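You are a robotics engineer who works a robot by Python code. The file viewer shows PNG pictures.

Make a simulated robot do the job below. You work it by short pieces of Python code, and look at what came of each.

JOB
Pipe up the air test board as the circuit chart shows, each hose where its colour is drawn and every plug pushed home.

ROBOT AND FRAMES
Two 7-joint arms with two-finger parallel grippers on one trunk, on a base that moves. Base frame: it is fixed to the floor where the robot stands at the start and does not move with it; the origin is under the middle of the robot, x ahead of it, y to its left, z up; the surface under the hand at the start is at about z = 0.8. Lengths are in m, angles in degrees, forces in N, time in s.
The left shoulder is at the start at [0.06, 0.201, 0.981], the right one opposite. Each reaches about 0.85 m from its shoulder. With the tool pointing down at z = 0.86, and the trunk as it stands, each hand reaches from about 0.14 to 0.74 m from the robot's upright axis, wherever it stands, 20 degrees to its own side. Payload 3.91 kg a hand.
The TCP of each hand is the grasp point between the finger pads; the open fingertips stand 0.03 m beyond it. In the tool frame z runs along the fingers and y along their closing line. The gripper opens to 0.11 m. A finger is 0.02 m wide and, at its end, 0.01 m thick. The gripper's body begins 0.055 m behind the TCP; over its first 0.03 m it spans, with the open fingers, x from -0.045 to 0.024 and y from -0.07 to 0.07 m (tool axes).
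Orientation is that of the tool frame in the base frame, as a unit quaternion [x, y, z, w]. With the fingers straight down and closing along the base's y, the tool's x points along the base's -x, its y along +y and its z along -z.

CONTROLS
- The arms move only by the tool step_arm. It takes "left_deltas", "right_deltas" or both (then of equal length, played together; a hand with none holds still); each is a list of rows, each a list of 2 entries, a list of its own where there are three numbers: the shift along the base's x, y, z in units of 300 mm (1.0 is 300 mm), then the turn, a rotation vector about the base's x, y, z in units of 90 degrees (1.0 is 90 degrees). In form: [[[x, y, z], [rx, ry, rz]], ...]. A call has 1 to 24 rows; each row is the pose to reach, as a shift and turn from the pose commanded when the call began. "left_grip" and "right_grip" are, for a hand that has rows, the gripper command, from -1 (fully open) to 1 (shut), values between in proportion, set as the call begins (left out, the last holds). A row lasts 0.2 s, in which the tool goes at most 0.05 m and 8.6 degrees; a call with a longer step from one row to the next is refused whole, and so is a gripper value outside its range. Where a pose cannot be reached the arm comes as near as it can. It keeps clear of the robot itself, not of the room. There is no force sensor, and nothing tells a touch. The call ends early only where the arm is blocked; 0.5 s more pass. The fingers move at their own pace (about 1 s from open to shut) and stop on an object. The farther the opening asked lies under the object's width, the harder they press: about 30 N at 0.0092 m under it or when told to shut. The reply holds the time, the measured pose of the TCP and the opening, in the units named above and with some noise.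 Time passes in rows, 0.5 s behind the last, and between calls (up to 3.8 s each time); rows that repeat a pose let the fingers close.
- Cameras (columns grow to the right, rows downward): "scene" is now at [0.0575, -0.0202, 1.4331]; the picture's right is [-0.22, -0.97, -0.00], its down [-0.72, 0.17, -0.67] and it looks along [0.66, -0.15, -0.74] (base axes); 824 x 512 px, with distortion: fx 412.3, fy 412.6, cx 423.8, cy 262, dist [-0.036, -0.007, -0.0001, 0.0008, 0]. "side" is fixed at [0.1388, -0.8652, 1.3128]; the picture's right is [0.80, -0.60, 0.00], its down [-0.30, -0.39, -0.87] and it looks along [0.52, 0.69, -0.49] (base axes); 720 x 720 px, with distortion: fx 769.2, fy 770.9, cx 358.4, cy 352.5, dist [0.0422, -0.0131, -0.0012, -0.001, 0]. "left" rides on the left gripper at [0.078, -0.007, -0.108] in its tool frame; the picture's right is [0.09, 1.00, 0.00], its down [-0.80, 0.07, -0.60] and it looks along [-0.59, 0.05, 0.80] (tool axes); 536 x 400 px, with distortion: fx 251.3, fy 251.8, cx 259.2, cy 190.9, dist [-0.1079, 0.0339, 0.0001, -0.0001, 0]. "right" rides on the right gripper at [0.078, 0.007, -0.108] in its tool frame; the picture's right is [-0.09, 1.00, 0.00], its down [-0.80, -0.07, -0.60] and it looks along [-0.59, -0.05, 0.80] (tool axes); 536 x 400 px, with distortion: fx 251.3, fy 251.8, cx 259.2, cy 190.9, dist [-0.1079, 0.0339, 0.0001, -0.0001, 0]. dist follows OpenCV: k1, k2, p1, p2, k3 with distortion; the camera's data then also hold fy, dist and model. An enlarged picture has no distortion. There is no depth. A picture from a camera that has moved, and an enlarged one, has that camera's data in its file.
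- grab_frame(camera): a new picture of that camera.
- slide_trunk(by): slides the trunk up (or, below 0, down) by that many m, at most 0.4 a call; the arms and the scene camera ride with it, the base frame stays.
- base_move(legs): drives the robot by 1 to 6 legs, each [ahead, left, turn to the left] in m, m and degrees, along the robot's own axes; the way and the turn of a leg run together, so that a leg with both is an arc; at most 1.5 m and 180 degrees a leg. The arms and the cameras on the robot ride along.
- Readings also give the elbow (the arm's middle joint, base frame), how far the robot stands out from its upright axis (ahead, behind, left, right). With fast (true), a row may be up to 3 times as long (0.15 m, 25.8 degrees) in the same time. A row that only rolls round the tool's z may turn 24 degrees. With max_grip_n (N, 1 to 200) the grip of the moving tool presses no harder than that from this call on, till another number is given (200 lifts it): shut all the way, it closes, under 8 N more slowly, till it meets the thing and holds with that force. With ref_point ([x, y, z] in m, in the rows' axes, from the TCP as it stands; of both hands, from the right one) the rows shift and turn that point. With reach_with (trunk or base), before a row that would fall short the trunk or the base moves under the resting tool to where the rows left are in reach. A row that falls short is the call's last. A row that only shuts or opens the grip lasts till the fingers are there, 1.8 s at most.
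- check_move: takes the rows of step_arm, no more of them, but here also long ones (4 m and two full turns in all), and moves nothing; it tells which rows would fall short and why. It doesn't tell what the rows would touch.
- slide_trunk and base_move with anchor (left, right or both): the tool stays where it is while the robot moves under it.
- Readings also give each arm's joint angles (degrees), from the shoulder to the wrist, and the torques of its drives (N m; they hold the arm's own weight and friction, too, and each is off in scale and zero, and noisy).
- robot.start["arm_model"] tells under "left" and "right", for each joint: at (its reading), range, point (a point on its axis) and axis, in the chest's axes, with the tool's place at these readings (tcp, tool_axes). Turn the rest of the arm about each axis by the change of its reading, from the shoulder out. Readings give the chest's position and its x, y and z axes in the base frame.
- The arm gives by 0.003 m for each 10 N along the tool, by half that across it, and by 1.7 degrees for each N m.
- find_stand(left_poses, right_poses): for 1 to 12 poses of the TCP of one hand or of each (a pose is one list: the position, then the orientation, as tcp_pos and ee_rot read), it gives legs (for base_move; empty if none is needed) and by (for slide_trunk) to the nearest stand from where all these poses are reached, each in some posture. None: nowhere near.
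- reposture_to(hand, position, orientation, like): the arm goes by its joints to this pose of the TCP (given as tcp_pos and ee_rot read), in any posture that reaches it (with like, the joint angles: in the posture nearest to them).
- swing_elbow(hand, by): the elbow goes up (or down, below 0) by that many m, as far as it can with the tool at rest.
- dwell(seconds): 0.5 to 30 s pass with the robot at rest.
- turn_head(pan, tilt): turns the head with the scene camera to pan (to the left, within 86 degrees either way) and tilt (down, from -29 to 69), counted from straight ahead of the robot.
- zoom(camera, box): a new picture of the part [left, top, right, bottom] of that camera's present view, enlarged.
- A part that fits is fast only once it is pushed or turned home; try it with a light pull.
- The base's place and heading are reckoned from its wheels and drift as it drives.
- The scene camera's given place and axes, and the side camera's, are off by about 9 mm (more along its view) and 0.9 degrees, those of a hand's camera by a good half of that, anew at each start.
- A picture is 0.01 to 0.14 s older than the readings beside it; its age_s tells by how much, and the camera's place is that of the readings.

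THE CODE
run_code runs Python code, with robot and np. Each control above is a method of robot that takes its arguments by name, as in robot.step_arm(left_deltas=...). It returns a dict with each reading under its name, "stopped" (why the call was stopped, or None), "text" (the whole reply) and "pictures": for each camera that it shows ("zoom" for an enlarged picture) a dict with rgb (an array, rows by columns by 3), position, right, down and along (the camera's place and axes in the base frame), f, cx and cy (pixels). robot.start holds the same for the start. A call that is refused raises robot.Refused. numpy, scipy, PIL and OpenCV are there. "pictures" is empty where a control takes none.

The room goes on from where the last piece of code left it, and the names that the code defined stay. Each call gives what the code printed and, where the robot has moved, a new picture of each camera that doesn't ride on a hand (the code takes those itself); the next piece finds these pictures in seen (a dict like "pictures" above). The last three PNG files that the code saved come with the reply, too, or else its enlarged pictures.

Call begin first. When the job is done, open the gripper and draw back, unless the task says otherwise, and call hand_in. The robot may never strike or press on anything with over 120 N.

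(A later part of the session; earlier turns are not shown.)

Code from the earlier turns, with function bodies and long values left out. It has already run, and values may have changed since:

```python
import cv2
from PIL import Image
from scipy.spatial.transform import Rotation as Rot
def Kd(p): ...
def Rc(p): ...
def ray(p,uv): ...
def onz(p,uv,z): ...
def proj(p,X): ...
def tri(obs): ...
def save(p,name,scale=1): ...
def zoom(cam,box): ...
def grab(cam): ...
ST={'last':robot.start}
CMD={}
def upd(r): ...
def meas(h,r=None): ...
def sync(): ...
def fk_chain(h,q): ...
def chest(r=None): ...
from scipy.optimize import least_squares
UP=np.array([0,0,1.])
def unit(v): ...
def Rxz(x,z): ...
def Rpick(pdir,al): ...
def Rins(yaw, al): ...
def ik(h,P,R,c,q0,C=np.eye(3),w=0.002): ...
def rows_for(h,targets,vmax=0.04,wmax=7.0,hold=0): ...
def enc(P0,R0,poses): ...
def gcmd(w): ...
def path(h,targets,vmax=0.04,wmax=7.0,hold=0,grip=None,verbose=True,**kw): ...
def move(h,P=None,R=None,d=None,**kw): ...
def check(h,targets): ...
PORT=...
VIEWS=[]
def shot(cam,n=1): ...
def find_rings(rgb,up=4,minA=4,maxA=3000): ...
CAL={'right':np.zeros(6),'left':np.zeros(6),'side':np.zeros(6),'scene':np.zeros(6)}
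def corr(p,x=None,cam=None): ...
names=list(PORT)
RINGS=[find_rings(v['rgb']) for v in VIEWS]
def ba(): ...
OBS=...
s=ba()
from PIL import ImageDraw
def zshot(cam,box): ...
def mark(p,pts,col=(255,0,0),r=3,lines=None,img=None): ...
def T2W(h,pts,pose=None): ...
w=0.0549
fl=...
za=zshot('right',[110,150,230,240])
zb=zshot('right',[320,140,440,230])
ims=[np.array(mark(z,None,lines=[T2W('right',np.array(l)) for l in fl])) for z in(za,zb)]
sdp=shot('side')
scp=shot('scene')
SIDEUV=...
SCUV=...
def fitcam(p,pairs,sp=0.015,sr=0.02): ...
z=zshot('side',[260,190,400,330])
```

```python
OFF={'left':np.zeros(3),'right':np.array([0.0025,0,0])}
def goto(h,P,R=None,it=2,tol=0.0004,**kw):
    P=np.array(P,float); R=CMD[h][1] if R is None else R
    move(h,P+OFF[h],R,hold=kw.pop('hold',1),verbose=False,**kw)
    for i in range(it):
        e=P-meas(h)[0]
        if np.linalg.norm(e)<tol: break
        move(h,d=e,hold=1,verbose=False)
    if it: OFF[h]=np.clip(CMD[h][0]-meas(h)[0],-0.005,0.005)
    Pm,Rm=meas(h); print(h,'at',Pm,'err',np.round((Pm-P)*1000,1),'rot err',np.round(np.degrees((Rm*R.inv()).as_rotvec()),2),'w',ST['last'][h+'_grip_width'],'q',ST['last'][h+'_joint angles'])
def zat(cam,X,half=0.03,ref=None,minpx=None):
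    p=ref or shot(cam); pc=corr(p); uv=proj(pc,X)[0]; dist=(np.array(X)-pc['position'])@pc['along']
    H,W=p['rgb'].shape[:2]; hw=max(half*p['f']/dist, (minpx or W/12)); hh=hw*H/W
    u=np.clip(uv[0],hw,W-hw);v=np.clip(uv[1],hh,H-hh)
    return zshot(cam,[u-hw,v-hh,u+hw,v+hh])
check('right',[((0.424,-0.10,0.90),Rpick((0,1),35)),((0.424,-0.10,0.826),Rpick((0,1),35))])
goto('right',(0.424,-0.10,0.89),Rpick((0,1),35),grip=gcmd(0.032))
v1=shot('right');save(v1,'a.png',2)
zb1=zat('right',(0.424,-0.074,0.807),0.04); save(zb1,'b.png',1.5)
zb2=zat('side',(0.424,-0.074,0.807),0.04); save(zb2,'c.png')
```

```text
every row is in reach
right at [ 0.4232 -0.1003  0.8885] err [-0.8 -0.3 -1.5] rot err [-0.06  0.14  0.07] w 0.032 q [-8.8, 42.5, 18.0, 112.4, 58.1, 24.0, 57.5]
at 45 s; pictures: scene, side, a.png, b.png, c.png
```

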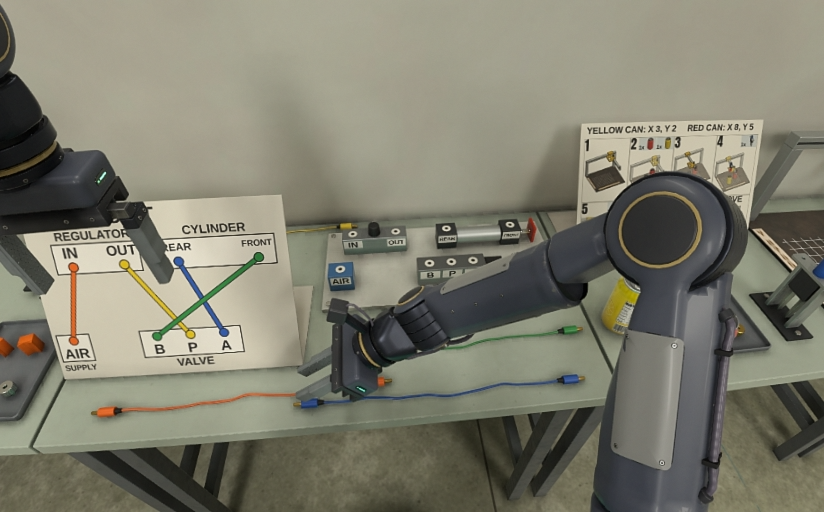

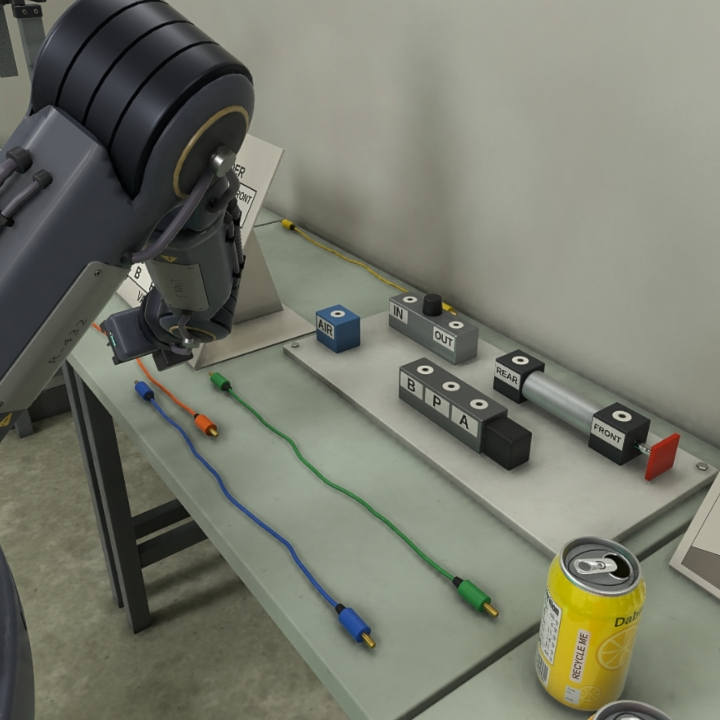

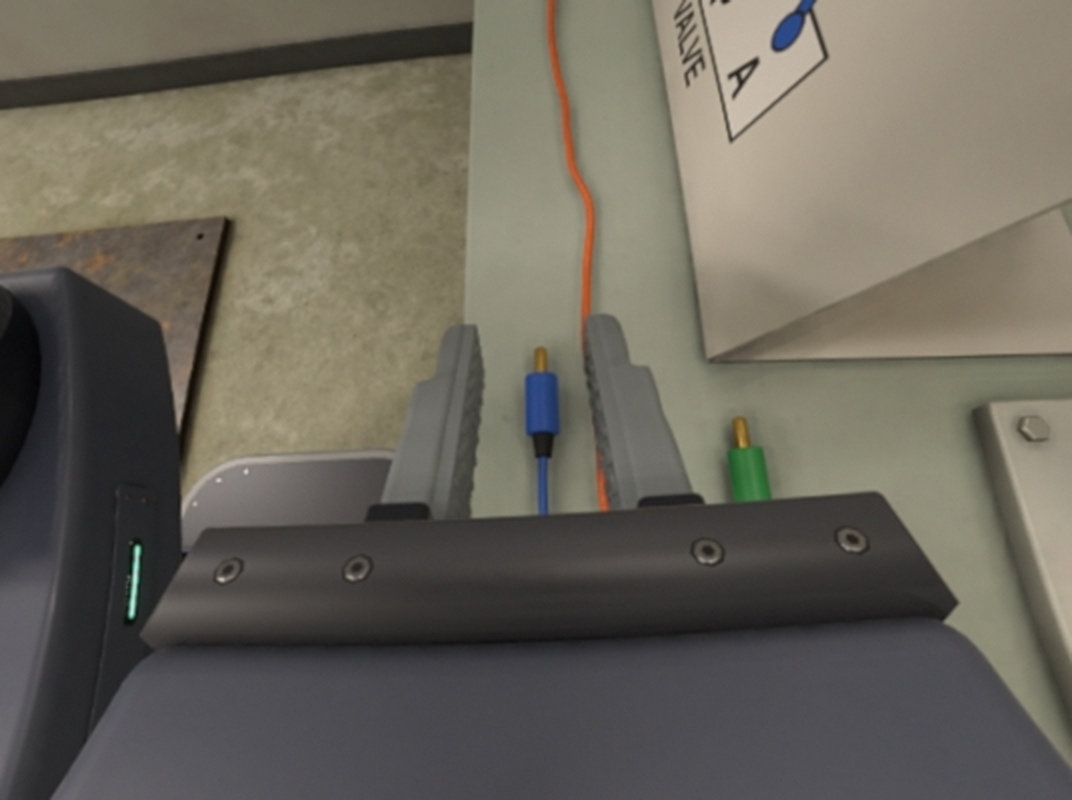

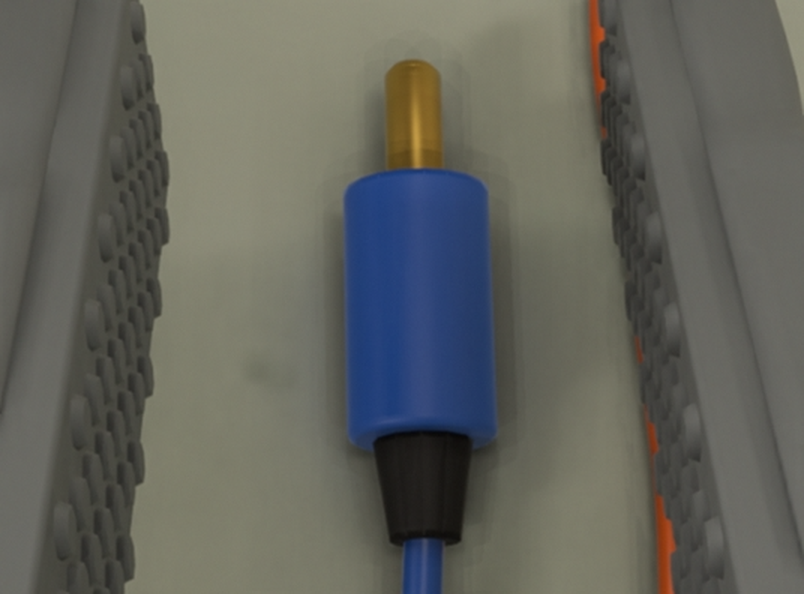

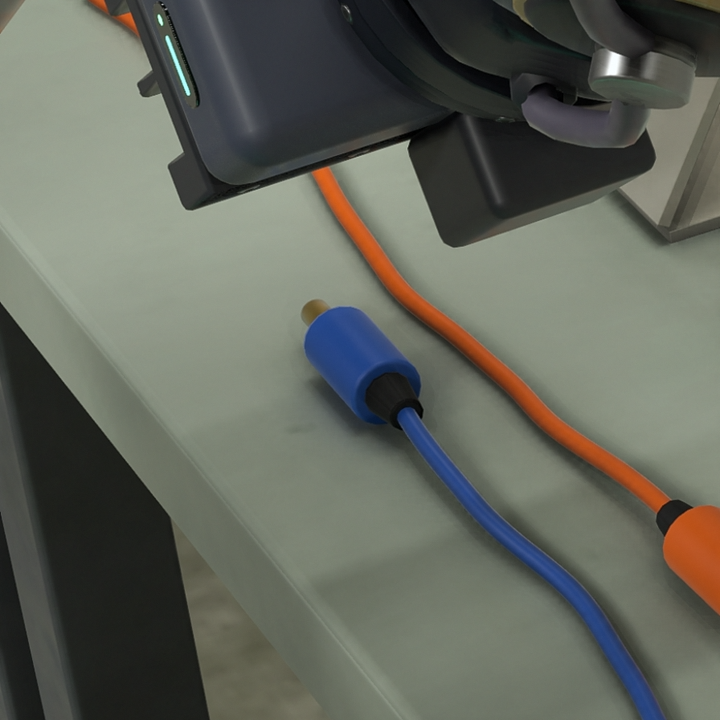

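```python
from scipy.ndimage import map_coordinates, gaussian_filter
DIM=dict(r=0.0075,L=0.026,rp=0.003,Lp=0.014)
def basis(d):
    d=unit(d);a=np.cross(d,[1,0,0] if abs(d[0])<0.8 else [0,1,0]);a=unit(a);return a,np.cross(d,a)
TH=np.linspace(0,2*np.pi,48,endpoint=False)
def circ(c,d,r):
    a,b=basis(d);return c+r*(np.outer(np.cos(TH),a)+np.outer(np.sin(TH),b))
def parts(F,d,D=None):
    D=D or DIM; e=0.0008
    bar=np.vstack([circ(F,d,D['r']-e),circ(F-e*d,d,D['r']),circ(F-(D['L']-e)*d,d,D['r']),circ(F-D['L']*d,d,D['r']-e)])
    pin=np.vstack([circ(F,d,D['rp'])]+[circ(F+(D['Lp']-0.0024+0.0024*np.sin(t))*d,d,D['rp']-0.0024*(1-np.cos(t))) for t in np.radians([0,30,60,90])])
    return bar,pin
def hull(pc,X):
    u=proj(pc,X).astype(np.float32); return u[cv2.convexHull(u,returnPoints=False)[:,0]].astype(float)
def sdist(poly,pts):
    a=poly;b=np.roll(poly,-1,0);e=b-a;l=np.linalg.norm(e,axis=1);k=l>1e-6;a=a[k];e=e[k]/l[k,None];n=np.stack([e[:,1],-e[:,0]],1)
    if ((poly.mean(0)-a[0])@n[0])>0:n=-n
    return np.max(np.einsum('pij,ij->pi',pts[:,None]-a[None],n),1)
HUE={'blue':(200,240,0.4),'green':(105,160,0.4),'orange':(8,30,0.6),'yellow':(43,62,0.6),'brass':(32,56,0.42)}
def cmask(rgb,col):
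    h=cv2.cvtColor(cv2.GaussianBlur(rgb,(0,0),0.8).astype(np.float32)/255,cv2.COLOR_RGB2HSV);lo,hi,s=HUE[col]
    return (h[...,0]>lo)&(h[...,0]<hi)&(h[...,1]>s)&(h[...,2]>0.10)
def edgepts(p,col):
    m=cmask(p['rgb'],col).astype(np.uint8); m=cv2.morphologyEx(m,cv2.MORPH_CLOSE,np.ones((5,5),np.uint8)); m=cv2.morphologyEx(m,cv2.MORPH_OPEN,np.ones((3,3),np.uint8))
    cs,_=cv2.findContours(m,cv2.RETR_EXTERNAL,cv2.CHAIN_APPROX_NONE)
    if not cs: return np.zeros((0,2))
    e=np.vstack([c_[:,0] for c_ in cs if len(c_)>30] or [np.zeros((0,2))]).astype(float)[::2];H,W=m.shape
    return e[(e[:,0]>1)&(e[:,0]<W-2)&(e[:,1]>1)&(e[:,1]<H-2)]
def fitplug(views,col,F,d,fitdim=False,flat=None,gates=(0.005,0.002,0.001,0.0005),prior=None,pin=True):
    F=np.array(F,float);d=unit(d);D=dict(DIM)
    pcs=[corr(v) for v in views];E=[(edgepts(v,col),edgepts(v,'brass')) for v in views]
    for g in gates:
        a,b=basis(d);sel=[]
        for pc,(eb,ep) in zip(pcs,E):
            s=((F-pc['position'])@pc['along'])/pc['f'];bar,pn=parts(F,d,D);hb,hp=hull(pc,bar),hull(pc,pn)
            kb=eb[np.abs(sdist(hb,eb))*s<g] if len(eb) else eb
            if col=='yellow' and len(kb): kb=kb[sdist(hp,kb)*s>0.0005]
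            kp=ep[(np.abs(sdist(hp,ep))*s<g)&(sdist(hb,ep)*s>0.0008)] if len(ep) and pin else np.zeros((0,2))
            sel.append((kb,kp,s))
        def un(x):
            D2=dict(D)
            if fitdim:
                for i,k in enumerate(D2): D2[k]=D[k]+x[5+i]
            return F+x[:3],unit(d+x[3]*a*20+x[4]*b*20),D2
        def f(x):
            F2,d2,D2=un(x);bar,pn=parts(F2,d2,D2);r=[]
            for pc,(kb,kp,s) in zip(pcs,sel):
                if len(kb): r.append((sdist(hull(pc,bar),kb)+0.5)*s*1000)
                if len(kp): r.append((sdist(hull(pc,pn),kp)+0.5)*s*1000)
            r.append(x*5)
            if flat is not None: r.append(np.repeat([(F2[2]-flat)*300,d2[2]*3],30))
            if prior is not None: r.append(np.repeat(prior(F2,d2),30))
            return np.concatenate(r)
        s_=least_squares(f,np.zeros(9 if fitdim else 5),loss='soft_l1',f_scale=0.1,x_scale=0.001,diff_step=None,max_nfev=30)
        F,d,D=un(s_.x)
    print('plug F',F,'d',d,'med res mm',round(float(np.median(np.abs(s_.fun))),3),[(len(a_),len(b_)) for a_,b_,_ in sel],D if fitdim else '')
    return F,d,D
def showplug(views,F,d,name='a.png',extra=None,D=None,H=600):
    ims=[]
    for v in views:
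        sc_=H/v['rgb'].shape[0]
        im=Image.fromarray(v['rgb']).resize((int(v['rgb'].shape[1]*sc_),H),Image.LANCZOS);dr=ImageDraw.Draw(im);pc=corr(v)
        if F is not None:
            for X in parts(F,unit(d),D):
                h_=(hull(pc,X)+0.5)*sc_-0.5;dr.line([tuple(a) for a in np.vstack([h_,h_[:1]])],fill=(255,0,255))
        for L in extra or []: dr.line([tuple(a) for a in (proj(pc,np.array(L))+0.5)*sc_-0.5],fill=(0,255,255))
        ims.append(np.array(im))
    save(np.hstack(ims),name)
F,d,D=fitplug([zb1,zb2],'blue',(0.424,-0.061,0.807),(0,1,0),fitdim=True)
showplug([zb1,zb2],F,d,D=D)
print('orange hose',onz(corr(v1),(296,185),0.802),onz(corr(v1),(300,235),0.802),onz(corr(zb2),(420,308),0.802),onz(corr(zb2),(480,357),0.802))
```

```text
plug F [ 0.4261 -0.0613  0.8037] d [0.0382 0.9984 0.0423] med res mm 0.051 [(232, 77), (56, 5)] {'r': np.float64(0.007409033772735871), 'L': np.float64(0.024822044777291254), 'rp': np.float64(0.0028946549797912047), 'Lp': np.float64(0.0139227961612447)}
orange hose [ 0.4494 -0.0595  0.802 ] [ 0.4486 -0.1051  0.802 ] [ 0.4456 -0.0548  0.802 ] [ 0.447  -0.0808  0.802 ]
at 45 s; pictures: a.png
```

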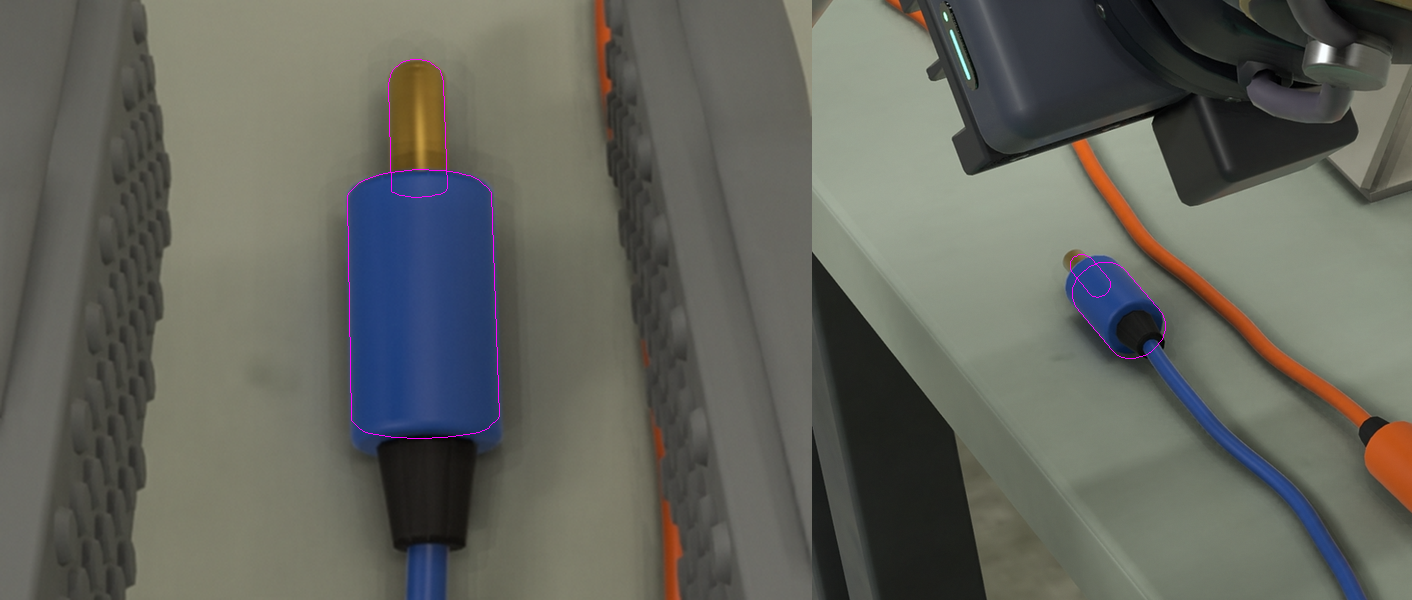

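```python
DIM=dict(r=0.0075,L=0.027,rp=0.003,Lp=0.014)
def relief(F,d,D): return np.vstack([circ(F-D['L']*d,d,0.0052),circ(F-(D['L']+0.011)*d,d,0.0036)])
def finger_boxes(h,pose=None,w=None):
    w=(ST['last'][h+'_grip_width'] if w is None else w)/2;out=[]
    for s in(1,-1):
        out.append(T2W(h,np.array([(x,s*y,z) for x in(-0.0105,0.0105) for y in(w-0.0005,w+0.0105) for z in(-0.05,0.0305)]),pose))
        out.append(T2W(h,np.array([(x,s*y,z) for x in(-0.0105,0.0105) for y in(w,w+0.0155) for z in(-0.05,0.005)]),pose))
    return out
def outer_sat(p,pts,n):
    return None
def fitplug(views,col,F,d,fitdim=False,flat=None,gates=(0.005,0.002,0.001,0.0005),prior=None,pin=True,held=None):
    F=np.array(F,float);d=unit(d);D=dict(DIM)
    pcs=[corr(v) for v in views];E=[(edgepts(v,col),edgepts(v,'brass')) for v in views]
    for g in gates:
        a,b=basis(d);sel=[]
        for v,pc,(eb,ep) in zip(views,pcs,E):
            s=((F-pc['position'])@pc['along'])/pc['f'];bar,pn=parts(F,d,D);hb,hp,hr=hull(pc,bar),hull(pc,pn),hull(pc,relief(F,d,D))
            kb=eb[(np.abs(sdist(hb,eb))*s<g)&(sdist(hr,eb)*s>0.0007)&(sdist(hp,eb)*s>0.0005)] if len(eb) else eb
            kp=ep[(np.abs(sdist(hp,ep))*s<g)&(sdist(hb,ep)*s>0.0008)] if len(ep) and pin else np.zeros((0,2))
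            if held and v['cam']!=held:
                for B_ in finger_boxes(held):
                    if np.linalg.norm(B_.mean(0)-pc['position'])<np.linalg.norm(T2W(held,np.array([0,0,-0.012]))-pc['position']):
                        hf=hull(pc,B_)
                        if len(kb): kb=kb[sdist(hf,kb)*s>0.001]
                        if len(kp): kp=kp[sdist(hf,kp)*s>0.001]
            sel.append((kb,kp,s))
        def un(x):
            D2=dict(D)
            if fitdim:
                for i,k in enumerate(D2): D2[k]=D[k]+x[5+i]
            return F+x[:3],unit(d+x[3]*a*20+x[4]*b*20),D2
        def f(x):
            F2,d2,D2=un(x);bar,pn=parts(F2,d2,D2);r=[]
            for pc,(kb,kp,s) in zip(pcs,sel):
                if len(kb): r.append((sdist(hull(pc,bar),kb)+0.5)*s*1000)
                if len(kp): r.append((sdist(hull(pc,pn),kp)+0.5)*s*1000)
            r.append(x*5)
            if flat is not None: r.append(np.repeat([(F2[2]-flat)*300 if flat else 0,d2[2]*3],30))
            if prior is not None: r.append(np.repeat(prior(F2,d2),30))
            return np.concatenate(r)
        s_=least_squares(f,np.zeros(9 if fitdim else 5),loss='soft_l1',f_scale=0.1,x_scale=0.001,max_nfev=30,jac=lambda x:np.stack([(f(x+np.eye(len(x))[i]*2e-5)-f(x-np.eye(len(x))[i]*2e-5))/4e-5 for i in range(len(x))],1))
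        F,d,D=un(s_.x)
    print('plug F',F,'d',d,'med res mm',round(float(np.median(np.abs(s_.fun))),3),[(len(a_),len(b_)) for a_,b_,_ in sel],{k:round(float(v),5) for k,v in D.items()} if fitdim else '')
    return F,d,D
goto('right',(0.475,-0.10,0.90),Rpick((0,1),35),grip=gcmd(0.10),it=0,hold=4)
zb3=zat('right',(0.424,-0.074,0.807),0.04)
goto('right',(0.40,-0.14,0.88),Rpick((0,1),35),it=0,hold=4)
zb4=zat('right',(0.424,-0.074,0.807),0.04)
F,d,D=fitplug([zb1,zb3,zb4],'blue',(0.426,-0.061,0.807),(0.03,1,0),fitdim=True,flat=0)
showplug([zb1,zb3],F,d,D=D); showplug([zb4,zb2],F,d,'b.png',D=D)
```

```text
right at [ 0.4773 -0.1006  0.899 ] err [ 2.3 -0.6 -1. ] rot err [-0.17  0.04 -0.25] w 0.0998 q [-12.4, 44.3, 11.3, 102.0, 51.4, 32.2, 66.0]
right at [ 0.4007 -0.1414  0.8791] err [ 0.7 -1.4 -0.9] rot err [-0.17  0.04 -0.25] w 0.0998 q [-1.3, 38.9, 20.2, 120.2, 61.0, 23.9, 49.4]
plug F [ 0.4257 -0.0623  0.8062] d [0.0443 0.9988 0.0207] med res mm 0.141 [(157, 69), (188, 73), (176, 50)] {'r': 0.00731, 'L': 0.02641, 'rp': 0.00292, 'Lp': 0.01386}
at 48 s; pictures: scene, side, a.png, b.png
```

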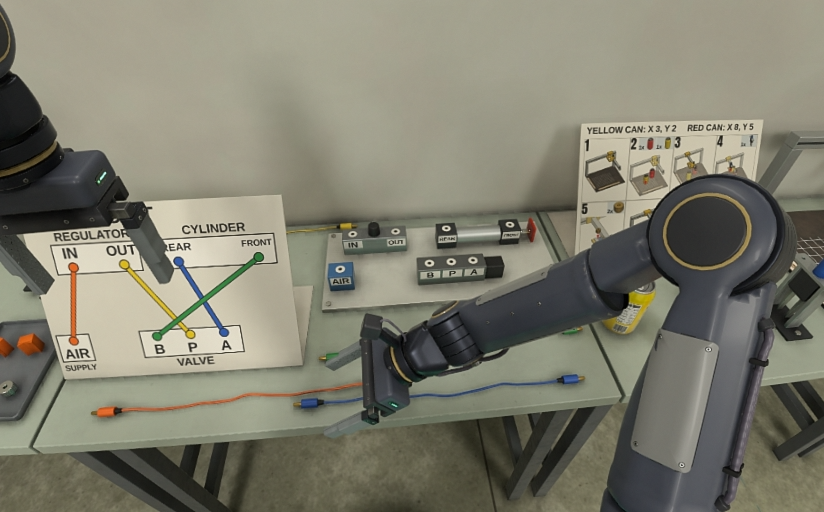

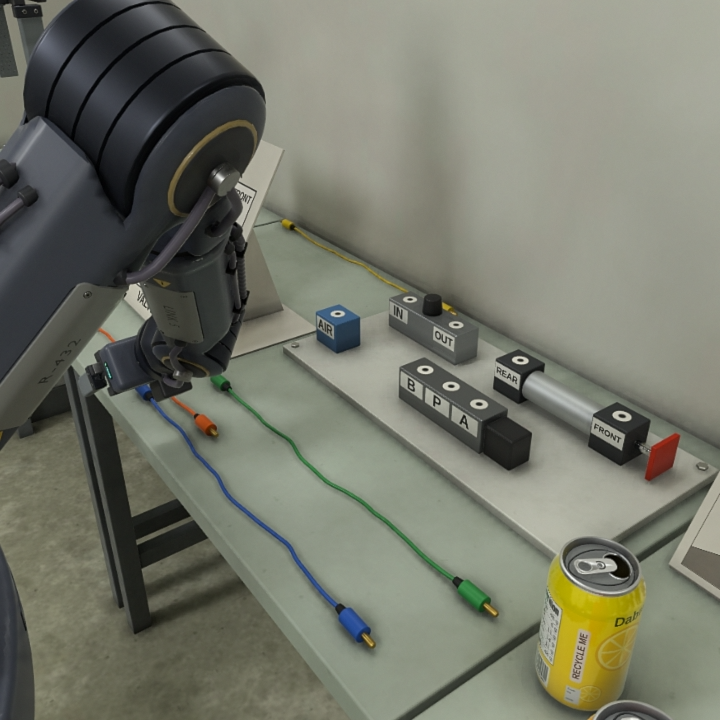

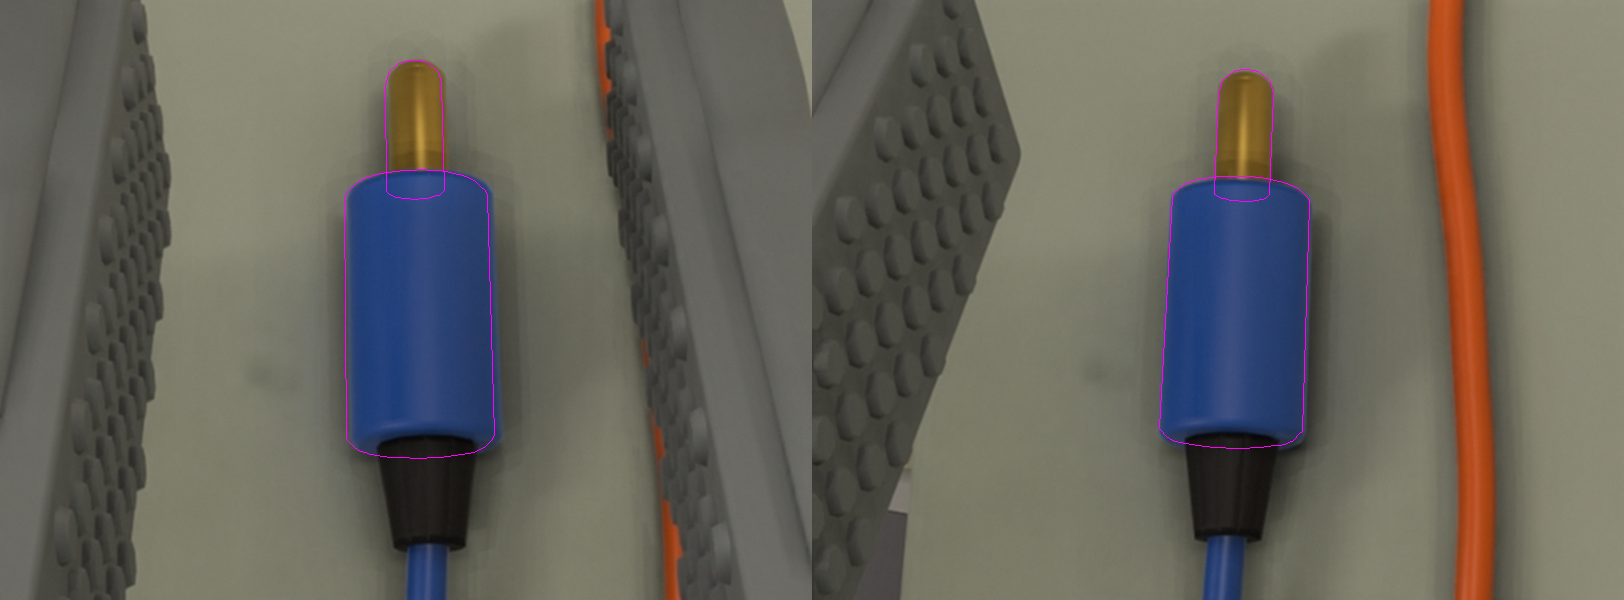

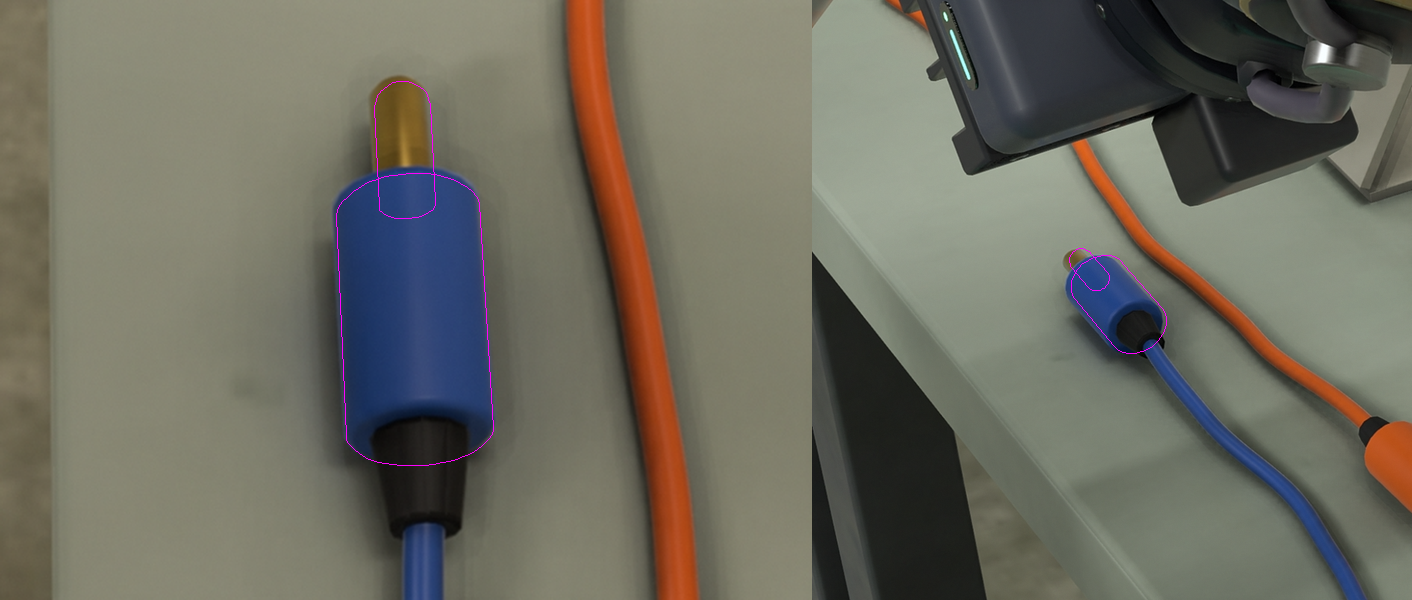

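```python
DIM=dict(r=0.00745,L=0.0265,rp=0.00297,Lp=0.014)
AL=35
def pickpose(F,d,back=0.0185,al=AL,zax=None):
    p=unit([d[0],d[1],0]);R=Rpick(p,al);C=np.array(F,float)-back*p
    if zax is not None: C[2]=zax
    a=np.radians(al);pt=np.array([np.sin(a),0,np.cos(a)]);ut=np.array([np.cos(a),0,-np.sin(a)]);hh=0.006
    ct=np.array([-0.01,0,0.03])+hh*ut+pt*hh*(np.tan(a)-1/np.tan(a))/2
    return C-R.apply(ct),R
Pp,Rp=pickpose(F,d,zax=0.8065); Pp=Pp+[-0.0012,0,0]; print(Pp)
goto('right',Pp+[0,0,0.022],Rp,grip=gcmd(0.022),hold=3)
zc=zat('right',F-0.01*d,0.03)
F1,d1,_=fitplug([zc],'blue',F,d,flat=0.8065)
P_,R_=meas('right');print('in tool',R_.inv().apply(F1-P_),R_.inv().apply(d1))
showplug([zc,zat('scene',F,0.05)],F1,d1)
```

```text
[ 0.423  -0.0974  0.8259]
right at [ 0.4224 -0.0967  0.8484] err [-0.6  0.7  0.5] rot err [-0.34  0.48  0.04] w 0.0218 q [-2.6, 49.9, 24.1, 113.9, 66.6, 15.5, 44.7]
plug F [ 0.4252 -0.0627  0.8063] d [0.0381 0.9992 0.0156] med res mm 0.078 [(245, 90)] 
in tool [-0.0147  0.0017  0.0522] [ 0.5913 -0.0056  0.8065]
at 50 s; pictures: scene, side, a.png
```

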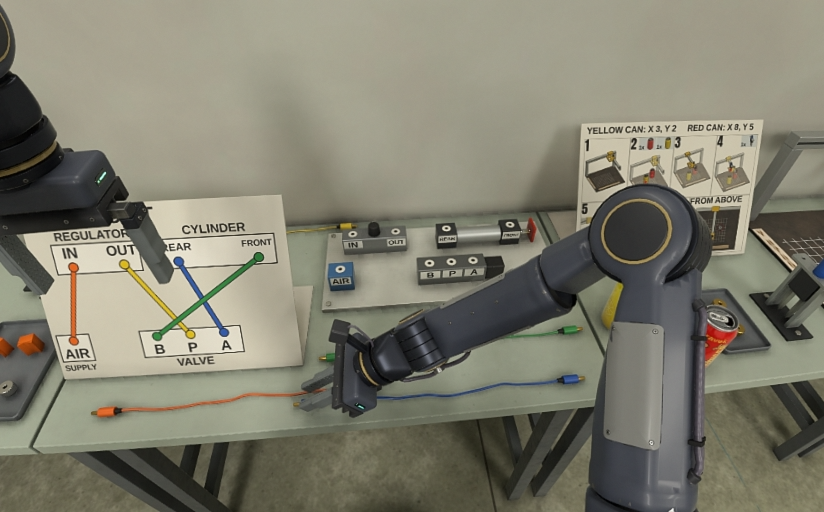

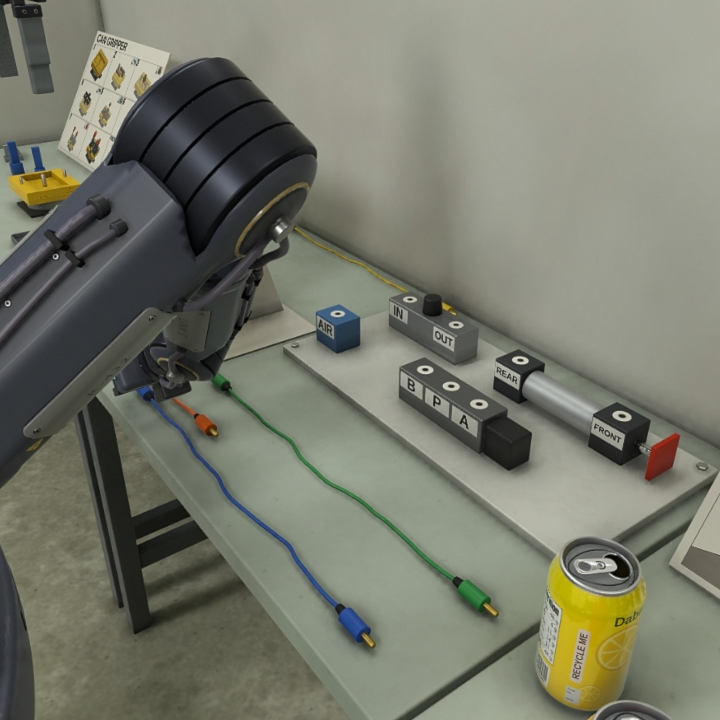

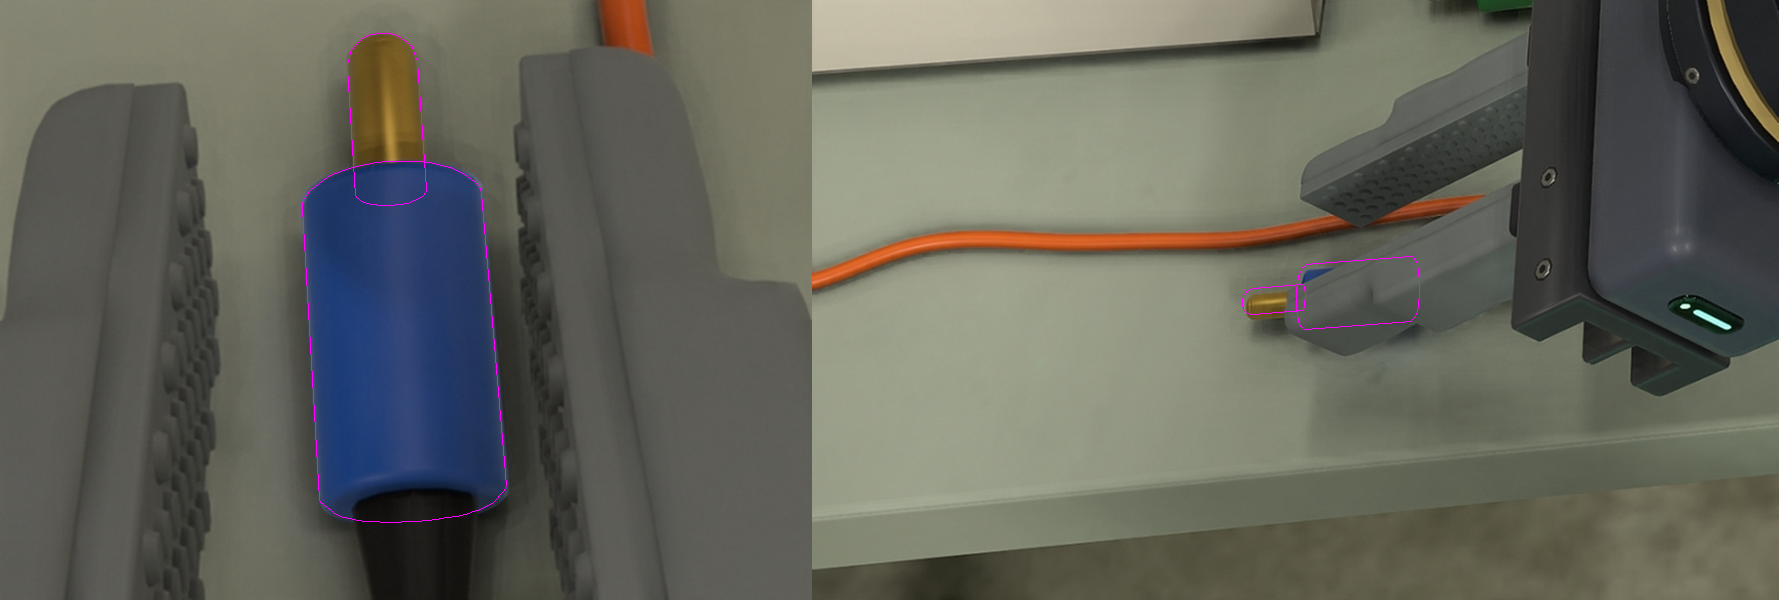

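```python
Pp,Rp=pickpose(F1,d1,zax=0.8065); Pp=Pp+[-0.0008,0,0]
goto('right',Pp+[0,0,0.006],Rp,vmax=0.01,it=1)
goto('right',Pp,Rp,vmax=0.003,it=1)
print(ST['last']['right_joint torques'])
za=zat('right',F1-0.01*d1,0.03); zs=zat('scene',F1,0.05)
move('right',grip=1,hold=6)
print(ST['last']['right_joint torques'])
zb=zat('right',F1-0.01*d1,0.03); zs2=zat('scene',F1,0.05)
F2,d2,_=fitplug([zb],'blue',F1,d1,flat=0.8065)
P_,R_=meas('right');print('in tool',R_.inv().apply(F2-P_),R_.inv().apply(d2))
showplug([za,zs],None,None); showplug([zb,zs2],F2,d2,'b.png')
```

```text
right at [ 0.4235 -0.098   0.8333] err [ 0.4 -0.1  1.4] rot err [-0.34  0.48 -0.31] w 0.0218 q [-0.1, 52.9, 25.8, 113.6, 67.5, 13.7, 40.9]
right at [ 0.4226 -0.0984  0.8263] err [-0.5 -0.5  0.4] rot err [-0.34  0.48 -0.31] w 0.0214 q [1.5, 54.5, 27.2, 113.7, 68.2, 12.3, 38.6]
[-4.35, -12.14, 4.53, -1.59, 0.14, 0.41, 0.03]
right [ 0.4223 -0.0985  0.8262] err mm [-3.2  0.2  1.6] deg 0.39 w 0.0137 q [2.0, 54.6, 27.9, 113.9, 68.5, 11.4, 37.7]
[-4.94, -12.36, 4.82, -1.69, 0.04, 0.59, 0.07]
plug F [ 0.4231 -0.0621  0.8056] d [0.0457 0.9988 0.0198] med res mm 0.159 [(250, 93)] 
in tool [ 0.0043 -0.0007  0.0416] [0.5946 0.0046 0.804 ]
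at 55 s; pictures: scene, side, a.png, b.png
```

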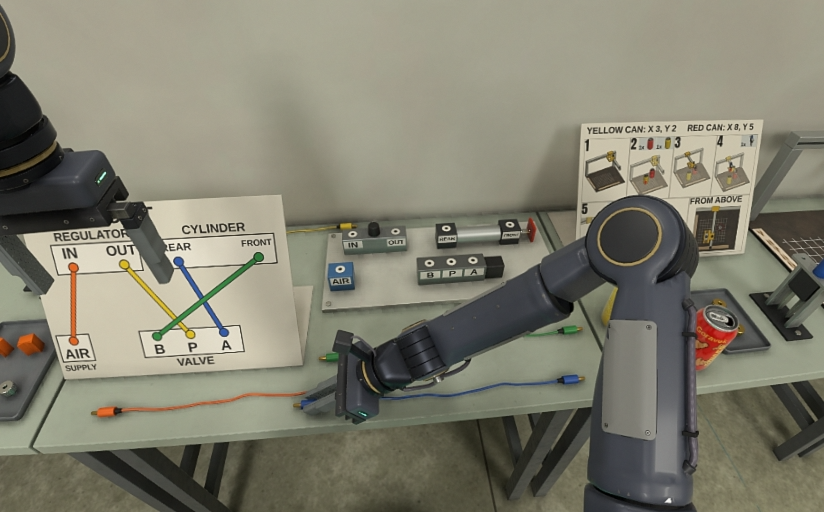

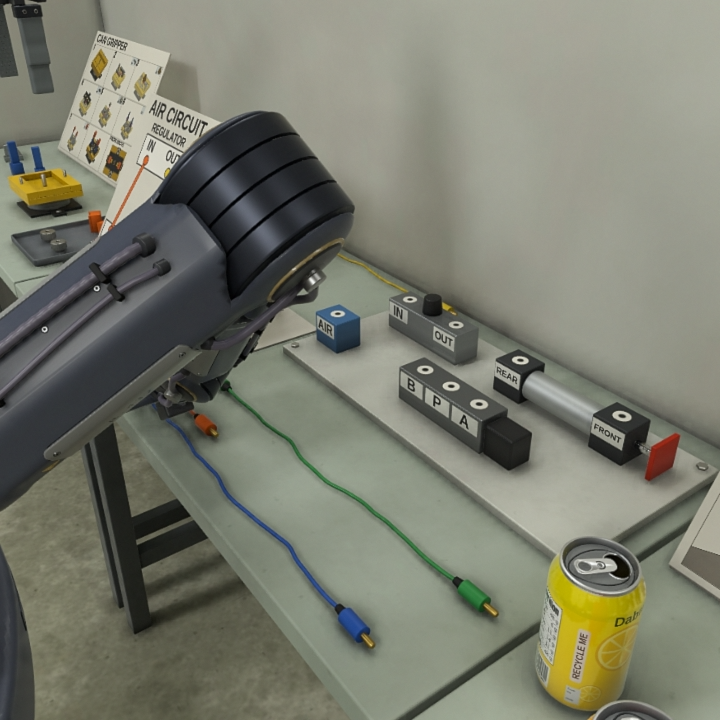

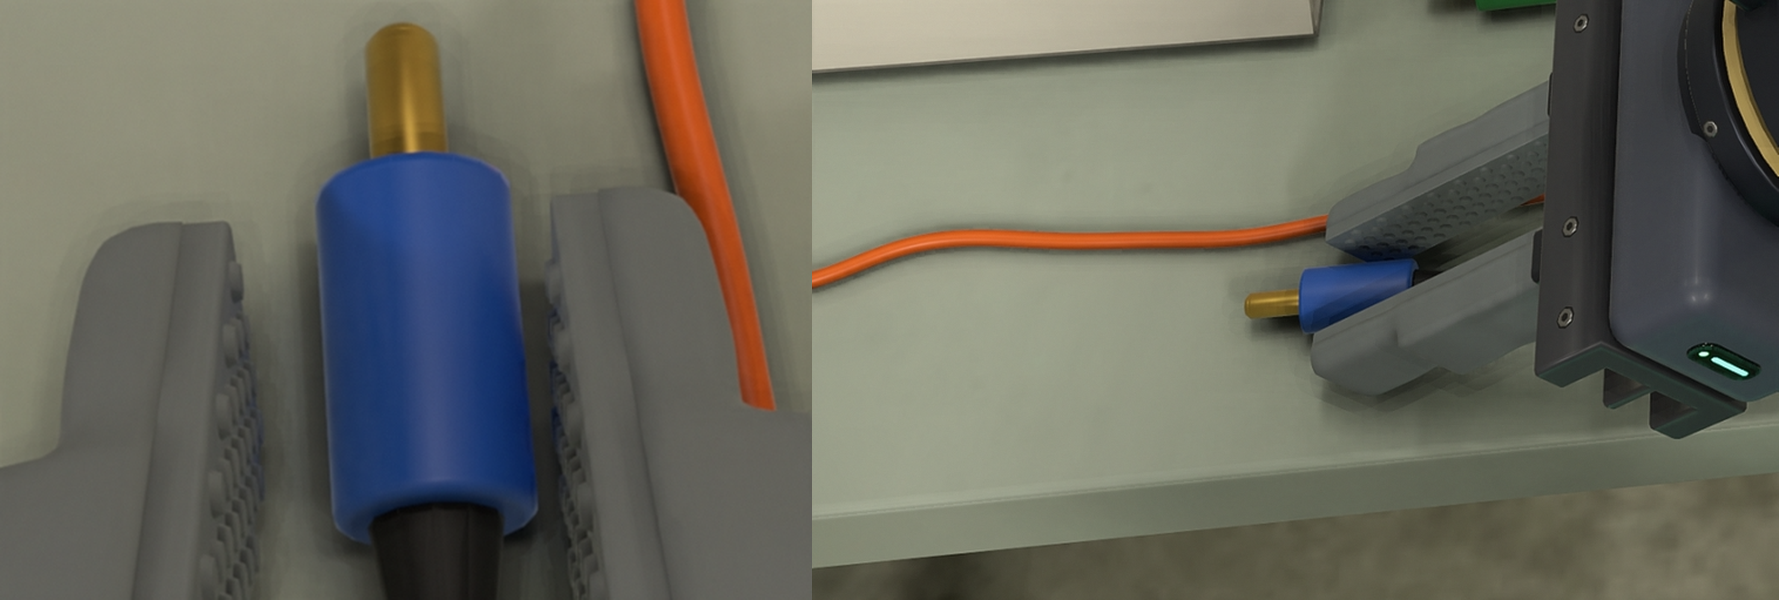

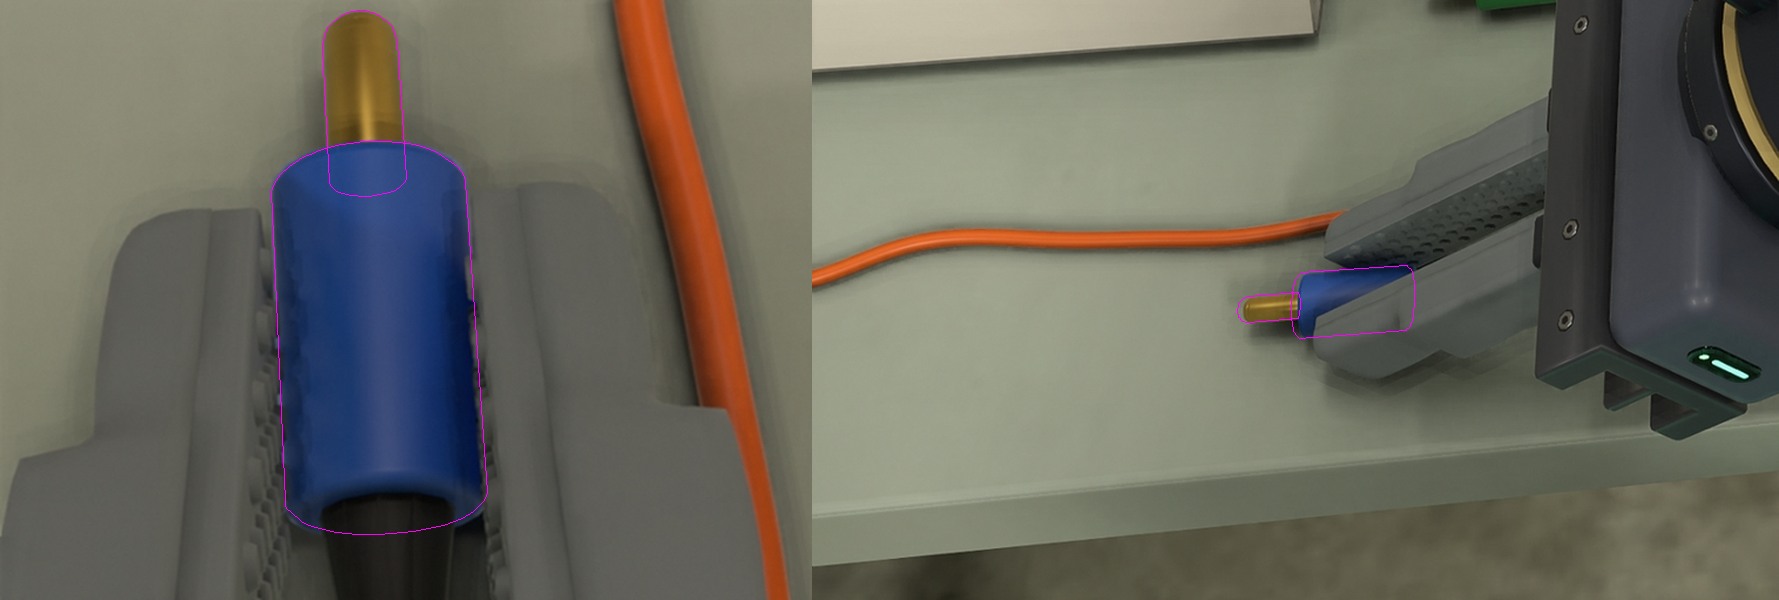

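```python
HELD={'F':R_.inv().apply(F2-P_),'d':unit([np.sin(np.radians(35)),0,np.cos(np.radians(35))])}
move('right',d=(0,-0.005,0.03),vmax=0.015)
move('right',(0.46,-0.20,0.95),vmax=0.025)
check('right',[((0.58,-0.34,0.99),Rins(-25,35))])
move('right',(0.58,-0.34,0.99),Rins(-25,35),vmax=0.025,wmax=6,hold=2)
save(shot('right'),'a.png',2)
```

```text
right [ 0.4233 -0.1028  0.854 ] err mm [-2.2  0.9 -0.6] deg 0.39 w 0.0137 q [-2.7, 48.1, 23.3, 114.4, 65.8, 16.7, 45.6]
right [ 0.4589 -0.2007  0.9499] err mm [-1.1 -0.7 -0.1] deg 0.39 w 0.0137 q [-4.7, 27.8, 7.7, 110.2, 46.9, 42.9, 67.7]
every row is in reach
right [ 0.5784 -0.3392  0.9889] err mm [-1.6  0.8 -1.1] deg 0.22 w 0.0137 q [-39.4, 29.1, -20.2, 95.9, -47.5, 47.1, 72.9]
at 63 s; pictures: scene, side, a.png
```

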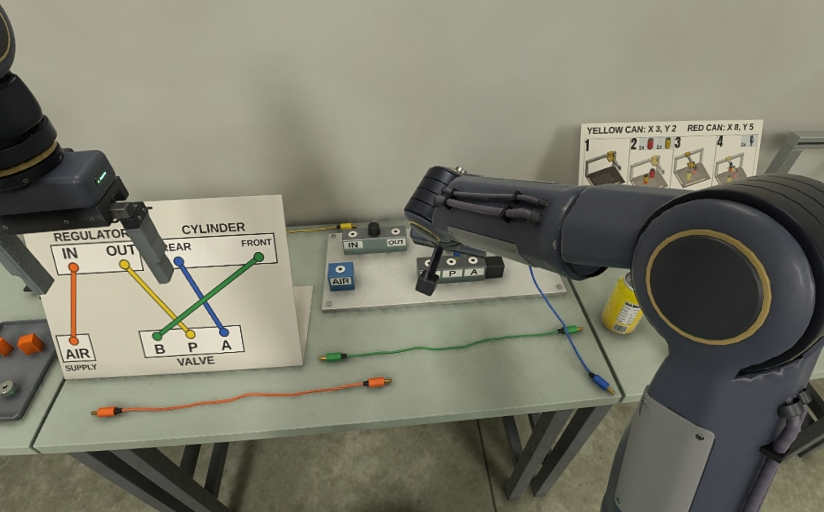

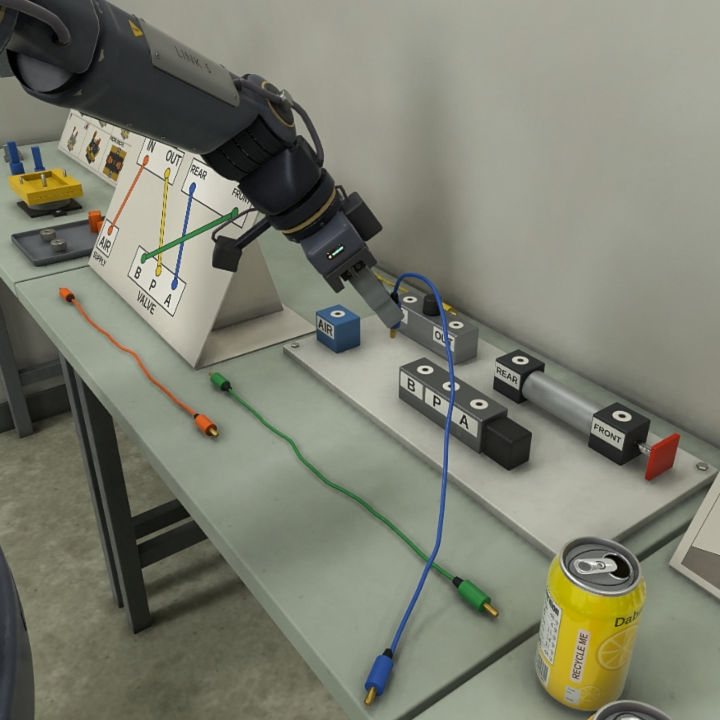

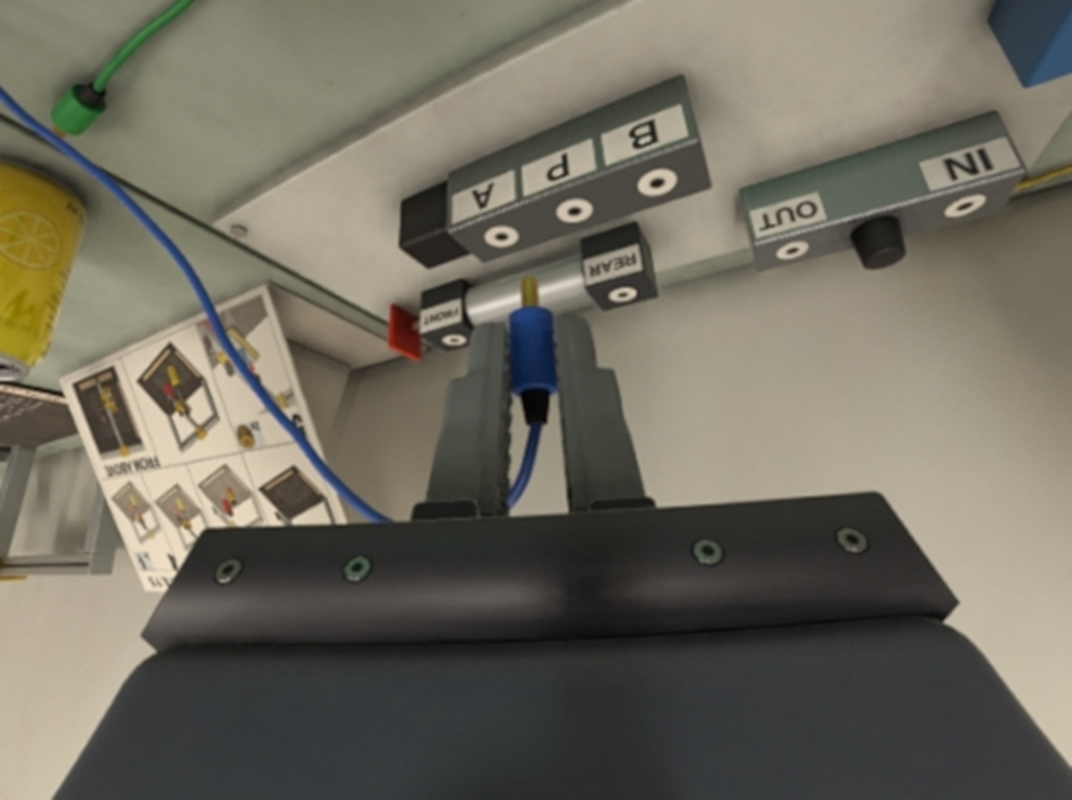

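```python
def plug_world(h='right'):
    P,R=meas(h); return R.apply(HELD['F'])+P,R.apply(HELD['d'])
def pose_for(Ft,yaw,dt=(0,0,-1.)):
    R=Rins(yaw,35); d=R.apply(HELD['d']); dt=unit(dt); ax=np.cross(d,dt)
    R=Rot.from_rotvec(unit(ax)*np.arcsin(min(1,np.linalg.norm(ax))) if np.linalg.norm(ax)>1e-9 else np.zeros(3))*R
    return np.array(Ft)-R.apply(HELD['F']),R
def ring_in(p,X):
    pc=corr(p);uv=proj(pc,X)[0];s=((X-pc['position'])@pc['along'])/pc['f']
    g=cv2.GaussianBlur(cv2.cvtColor(p['rgb'],cv2.COLOR_RGB2GRAY),(0,0),0.8).astype(np.float32)
    # radial edge of the white ring, fitted as a circle in the port's plane
    C=np.array(X,float)
    for it in range(3):
        pts=[]
        for t in np.linspace(0,2*np.pi,72,endpoint=False):
            rr=np.linspace(0.0065,0.0135,57);W=C+np.outer(rr,[np.cos(t),np.sin(t),0]);u=proj(pc,W)
            if u.min()<1 or u[:,0].max()>g.shape[1]-2 or u[:,1].max()>g.shape[0]-2: continue
            v=map_coordinates(g,[u[:,1],u[:,0]],order=1);dv=-(v[4:]-v[:-4]);j=np.argmax(dv)
            if dv[j]>25 and 0<j<len(dv)-1:
                k=slice(max(0,j-3),j+4);w_=np.clip(dv[k]-dv[j]*0.5,0,None);r_=(rr[2:-2][k]*w_).sum()/w_.sum();pts.append(C[:2]+r_*np.array([np.cos(t),np.sin(t)]))
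        pts=np.array(pts)
        s_=least_squares(lambda x:(np.linalg.norm(pts-x[:2],axis=1)-x[2])*1000,[C[0],C[1],0.0095],loss='cauchy',f_scale=0.08,x_scale=0.001)
        C[:2]=s_.x[:2]
    return C,s_.x[2],int((np.abs(s_.fun)<0.2).sum())
def shifted(p,dv):
    q=dict(p); q['position']=np.array(p['position'])+dv; return q
def measure(port,col,cams=('right','side'),h='right',show=True,pin=True):
    F,d=plug_world(h);X=PORT[port];vs=[];Ch=None
    for cam in cams:
        v=zat(cam,(F+X)/2+[0,0,0.003],0.03); C,rr,n=ring_in(v,X)
        print(cam,'ring off mm',np.round((C-X)*1000,2),'r',round(rr*1000,2),'n',n)
        vs.append(shifted(v,X-C))
    F,d,_=fitplug(vs,col,F,d,held=h,gates=(0.003,0.0015,0.0008,0.0005),pin=pin)
    tip=F+DIM['Lp']*d
    print('tip-port mm',np.round((tip-X)*1000,2),'face-port',np.round((F-X)*1000,2),'tilt deg',np.round(np.degrees(d[:2]),2))
    if show: showplug(vs,F,d,extra=[circ(X,UP,0.0095),circ(X,UP,0.0035)])
    return F,d,vs
P,R=pose_for(PORT['A']+[0,0,0.06],-25)
path('right',[(P+[0.0,0.03,0.04],R)],vmax=0.02)
P,R=pose_for(PORT['A']+[0,0,0.024],-25)
path('right',[(P+[0,0,0.03],R)],vmax=0.02)
goto('right',P,R,vmax=0.015,hold=3)
Fm,dm,vs=measure('A','blue'); print(plug_world())
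```

```text
right [ 0.6514 -0.3614  0.9901] err mm [-2.   1.7 -0.7] deg 0.29 w 0.0137 q [-30.0, 37.0, -17.8, 80.6, -41.9, 47.6, 61.6]
right [ 0.6513 -0.3924  0.9468] err mm [-2.1  0.7  2. ] deg 0.14 w 0.0137 q [-26.8, 38.1, -20.0, 85.7, -44.0, 39.2, 63.2]
right at [ 0.6535 -0.3936  0.9155] err [ 0.1 -0.5  0.7] rot err [-0.01  0.17 -0.21] w 0.0137 q [-26.5, 41.2, -21.7, 87.3, -45.4, 34.8, 66.2]
right ring off mm [ 2.3  -1.02  0.  ] r 9.61 n 71
side ring off mm [ 0.   -0.29  0.  ] r 9.53 n 70
plug F [ 0.669  -0.4006  0.878 ] d [-0.007   0.0197 -0.9998] med res mm 0.102 [(95, 95), (29, 52)] 
tip-port mm [-2.63  2.02  9.76] face-port [-2.54  1.74 23.76] tilt deg [-0.4   1.13]
(array([ 0.6715, -0.4029,  0.8789]), array([-0.003 , -0.0001, -1.    ]))
at 71 s; pictures: scene, side, a.png
```

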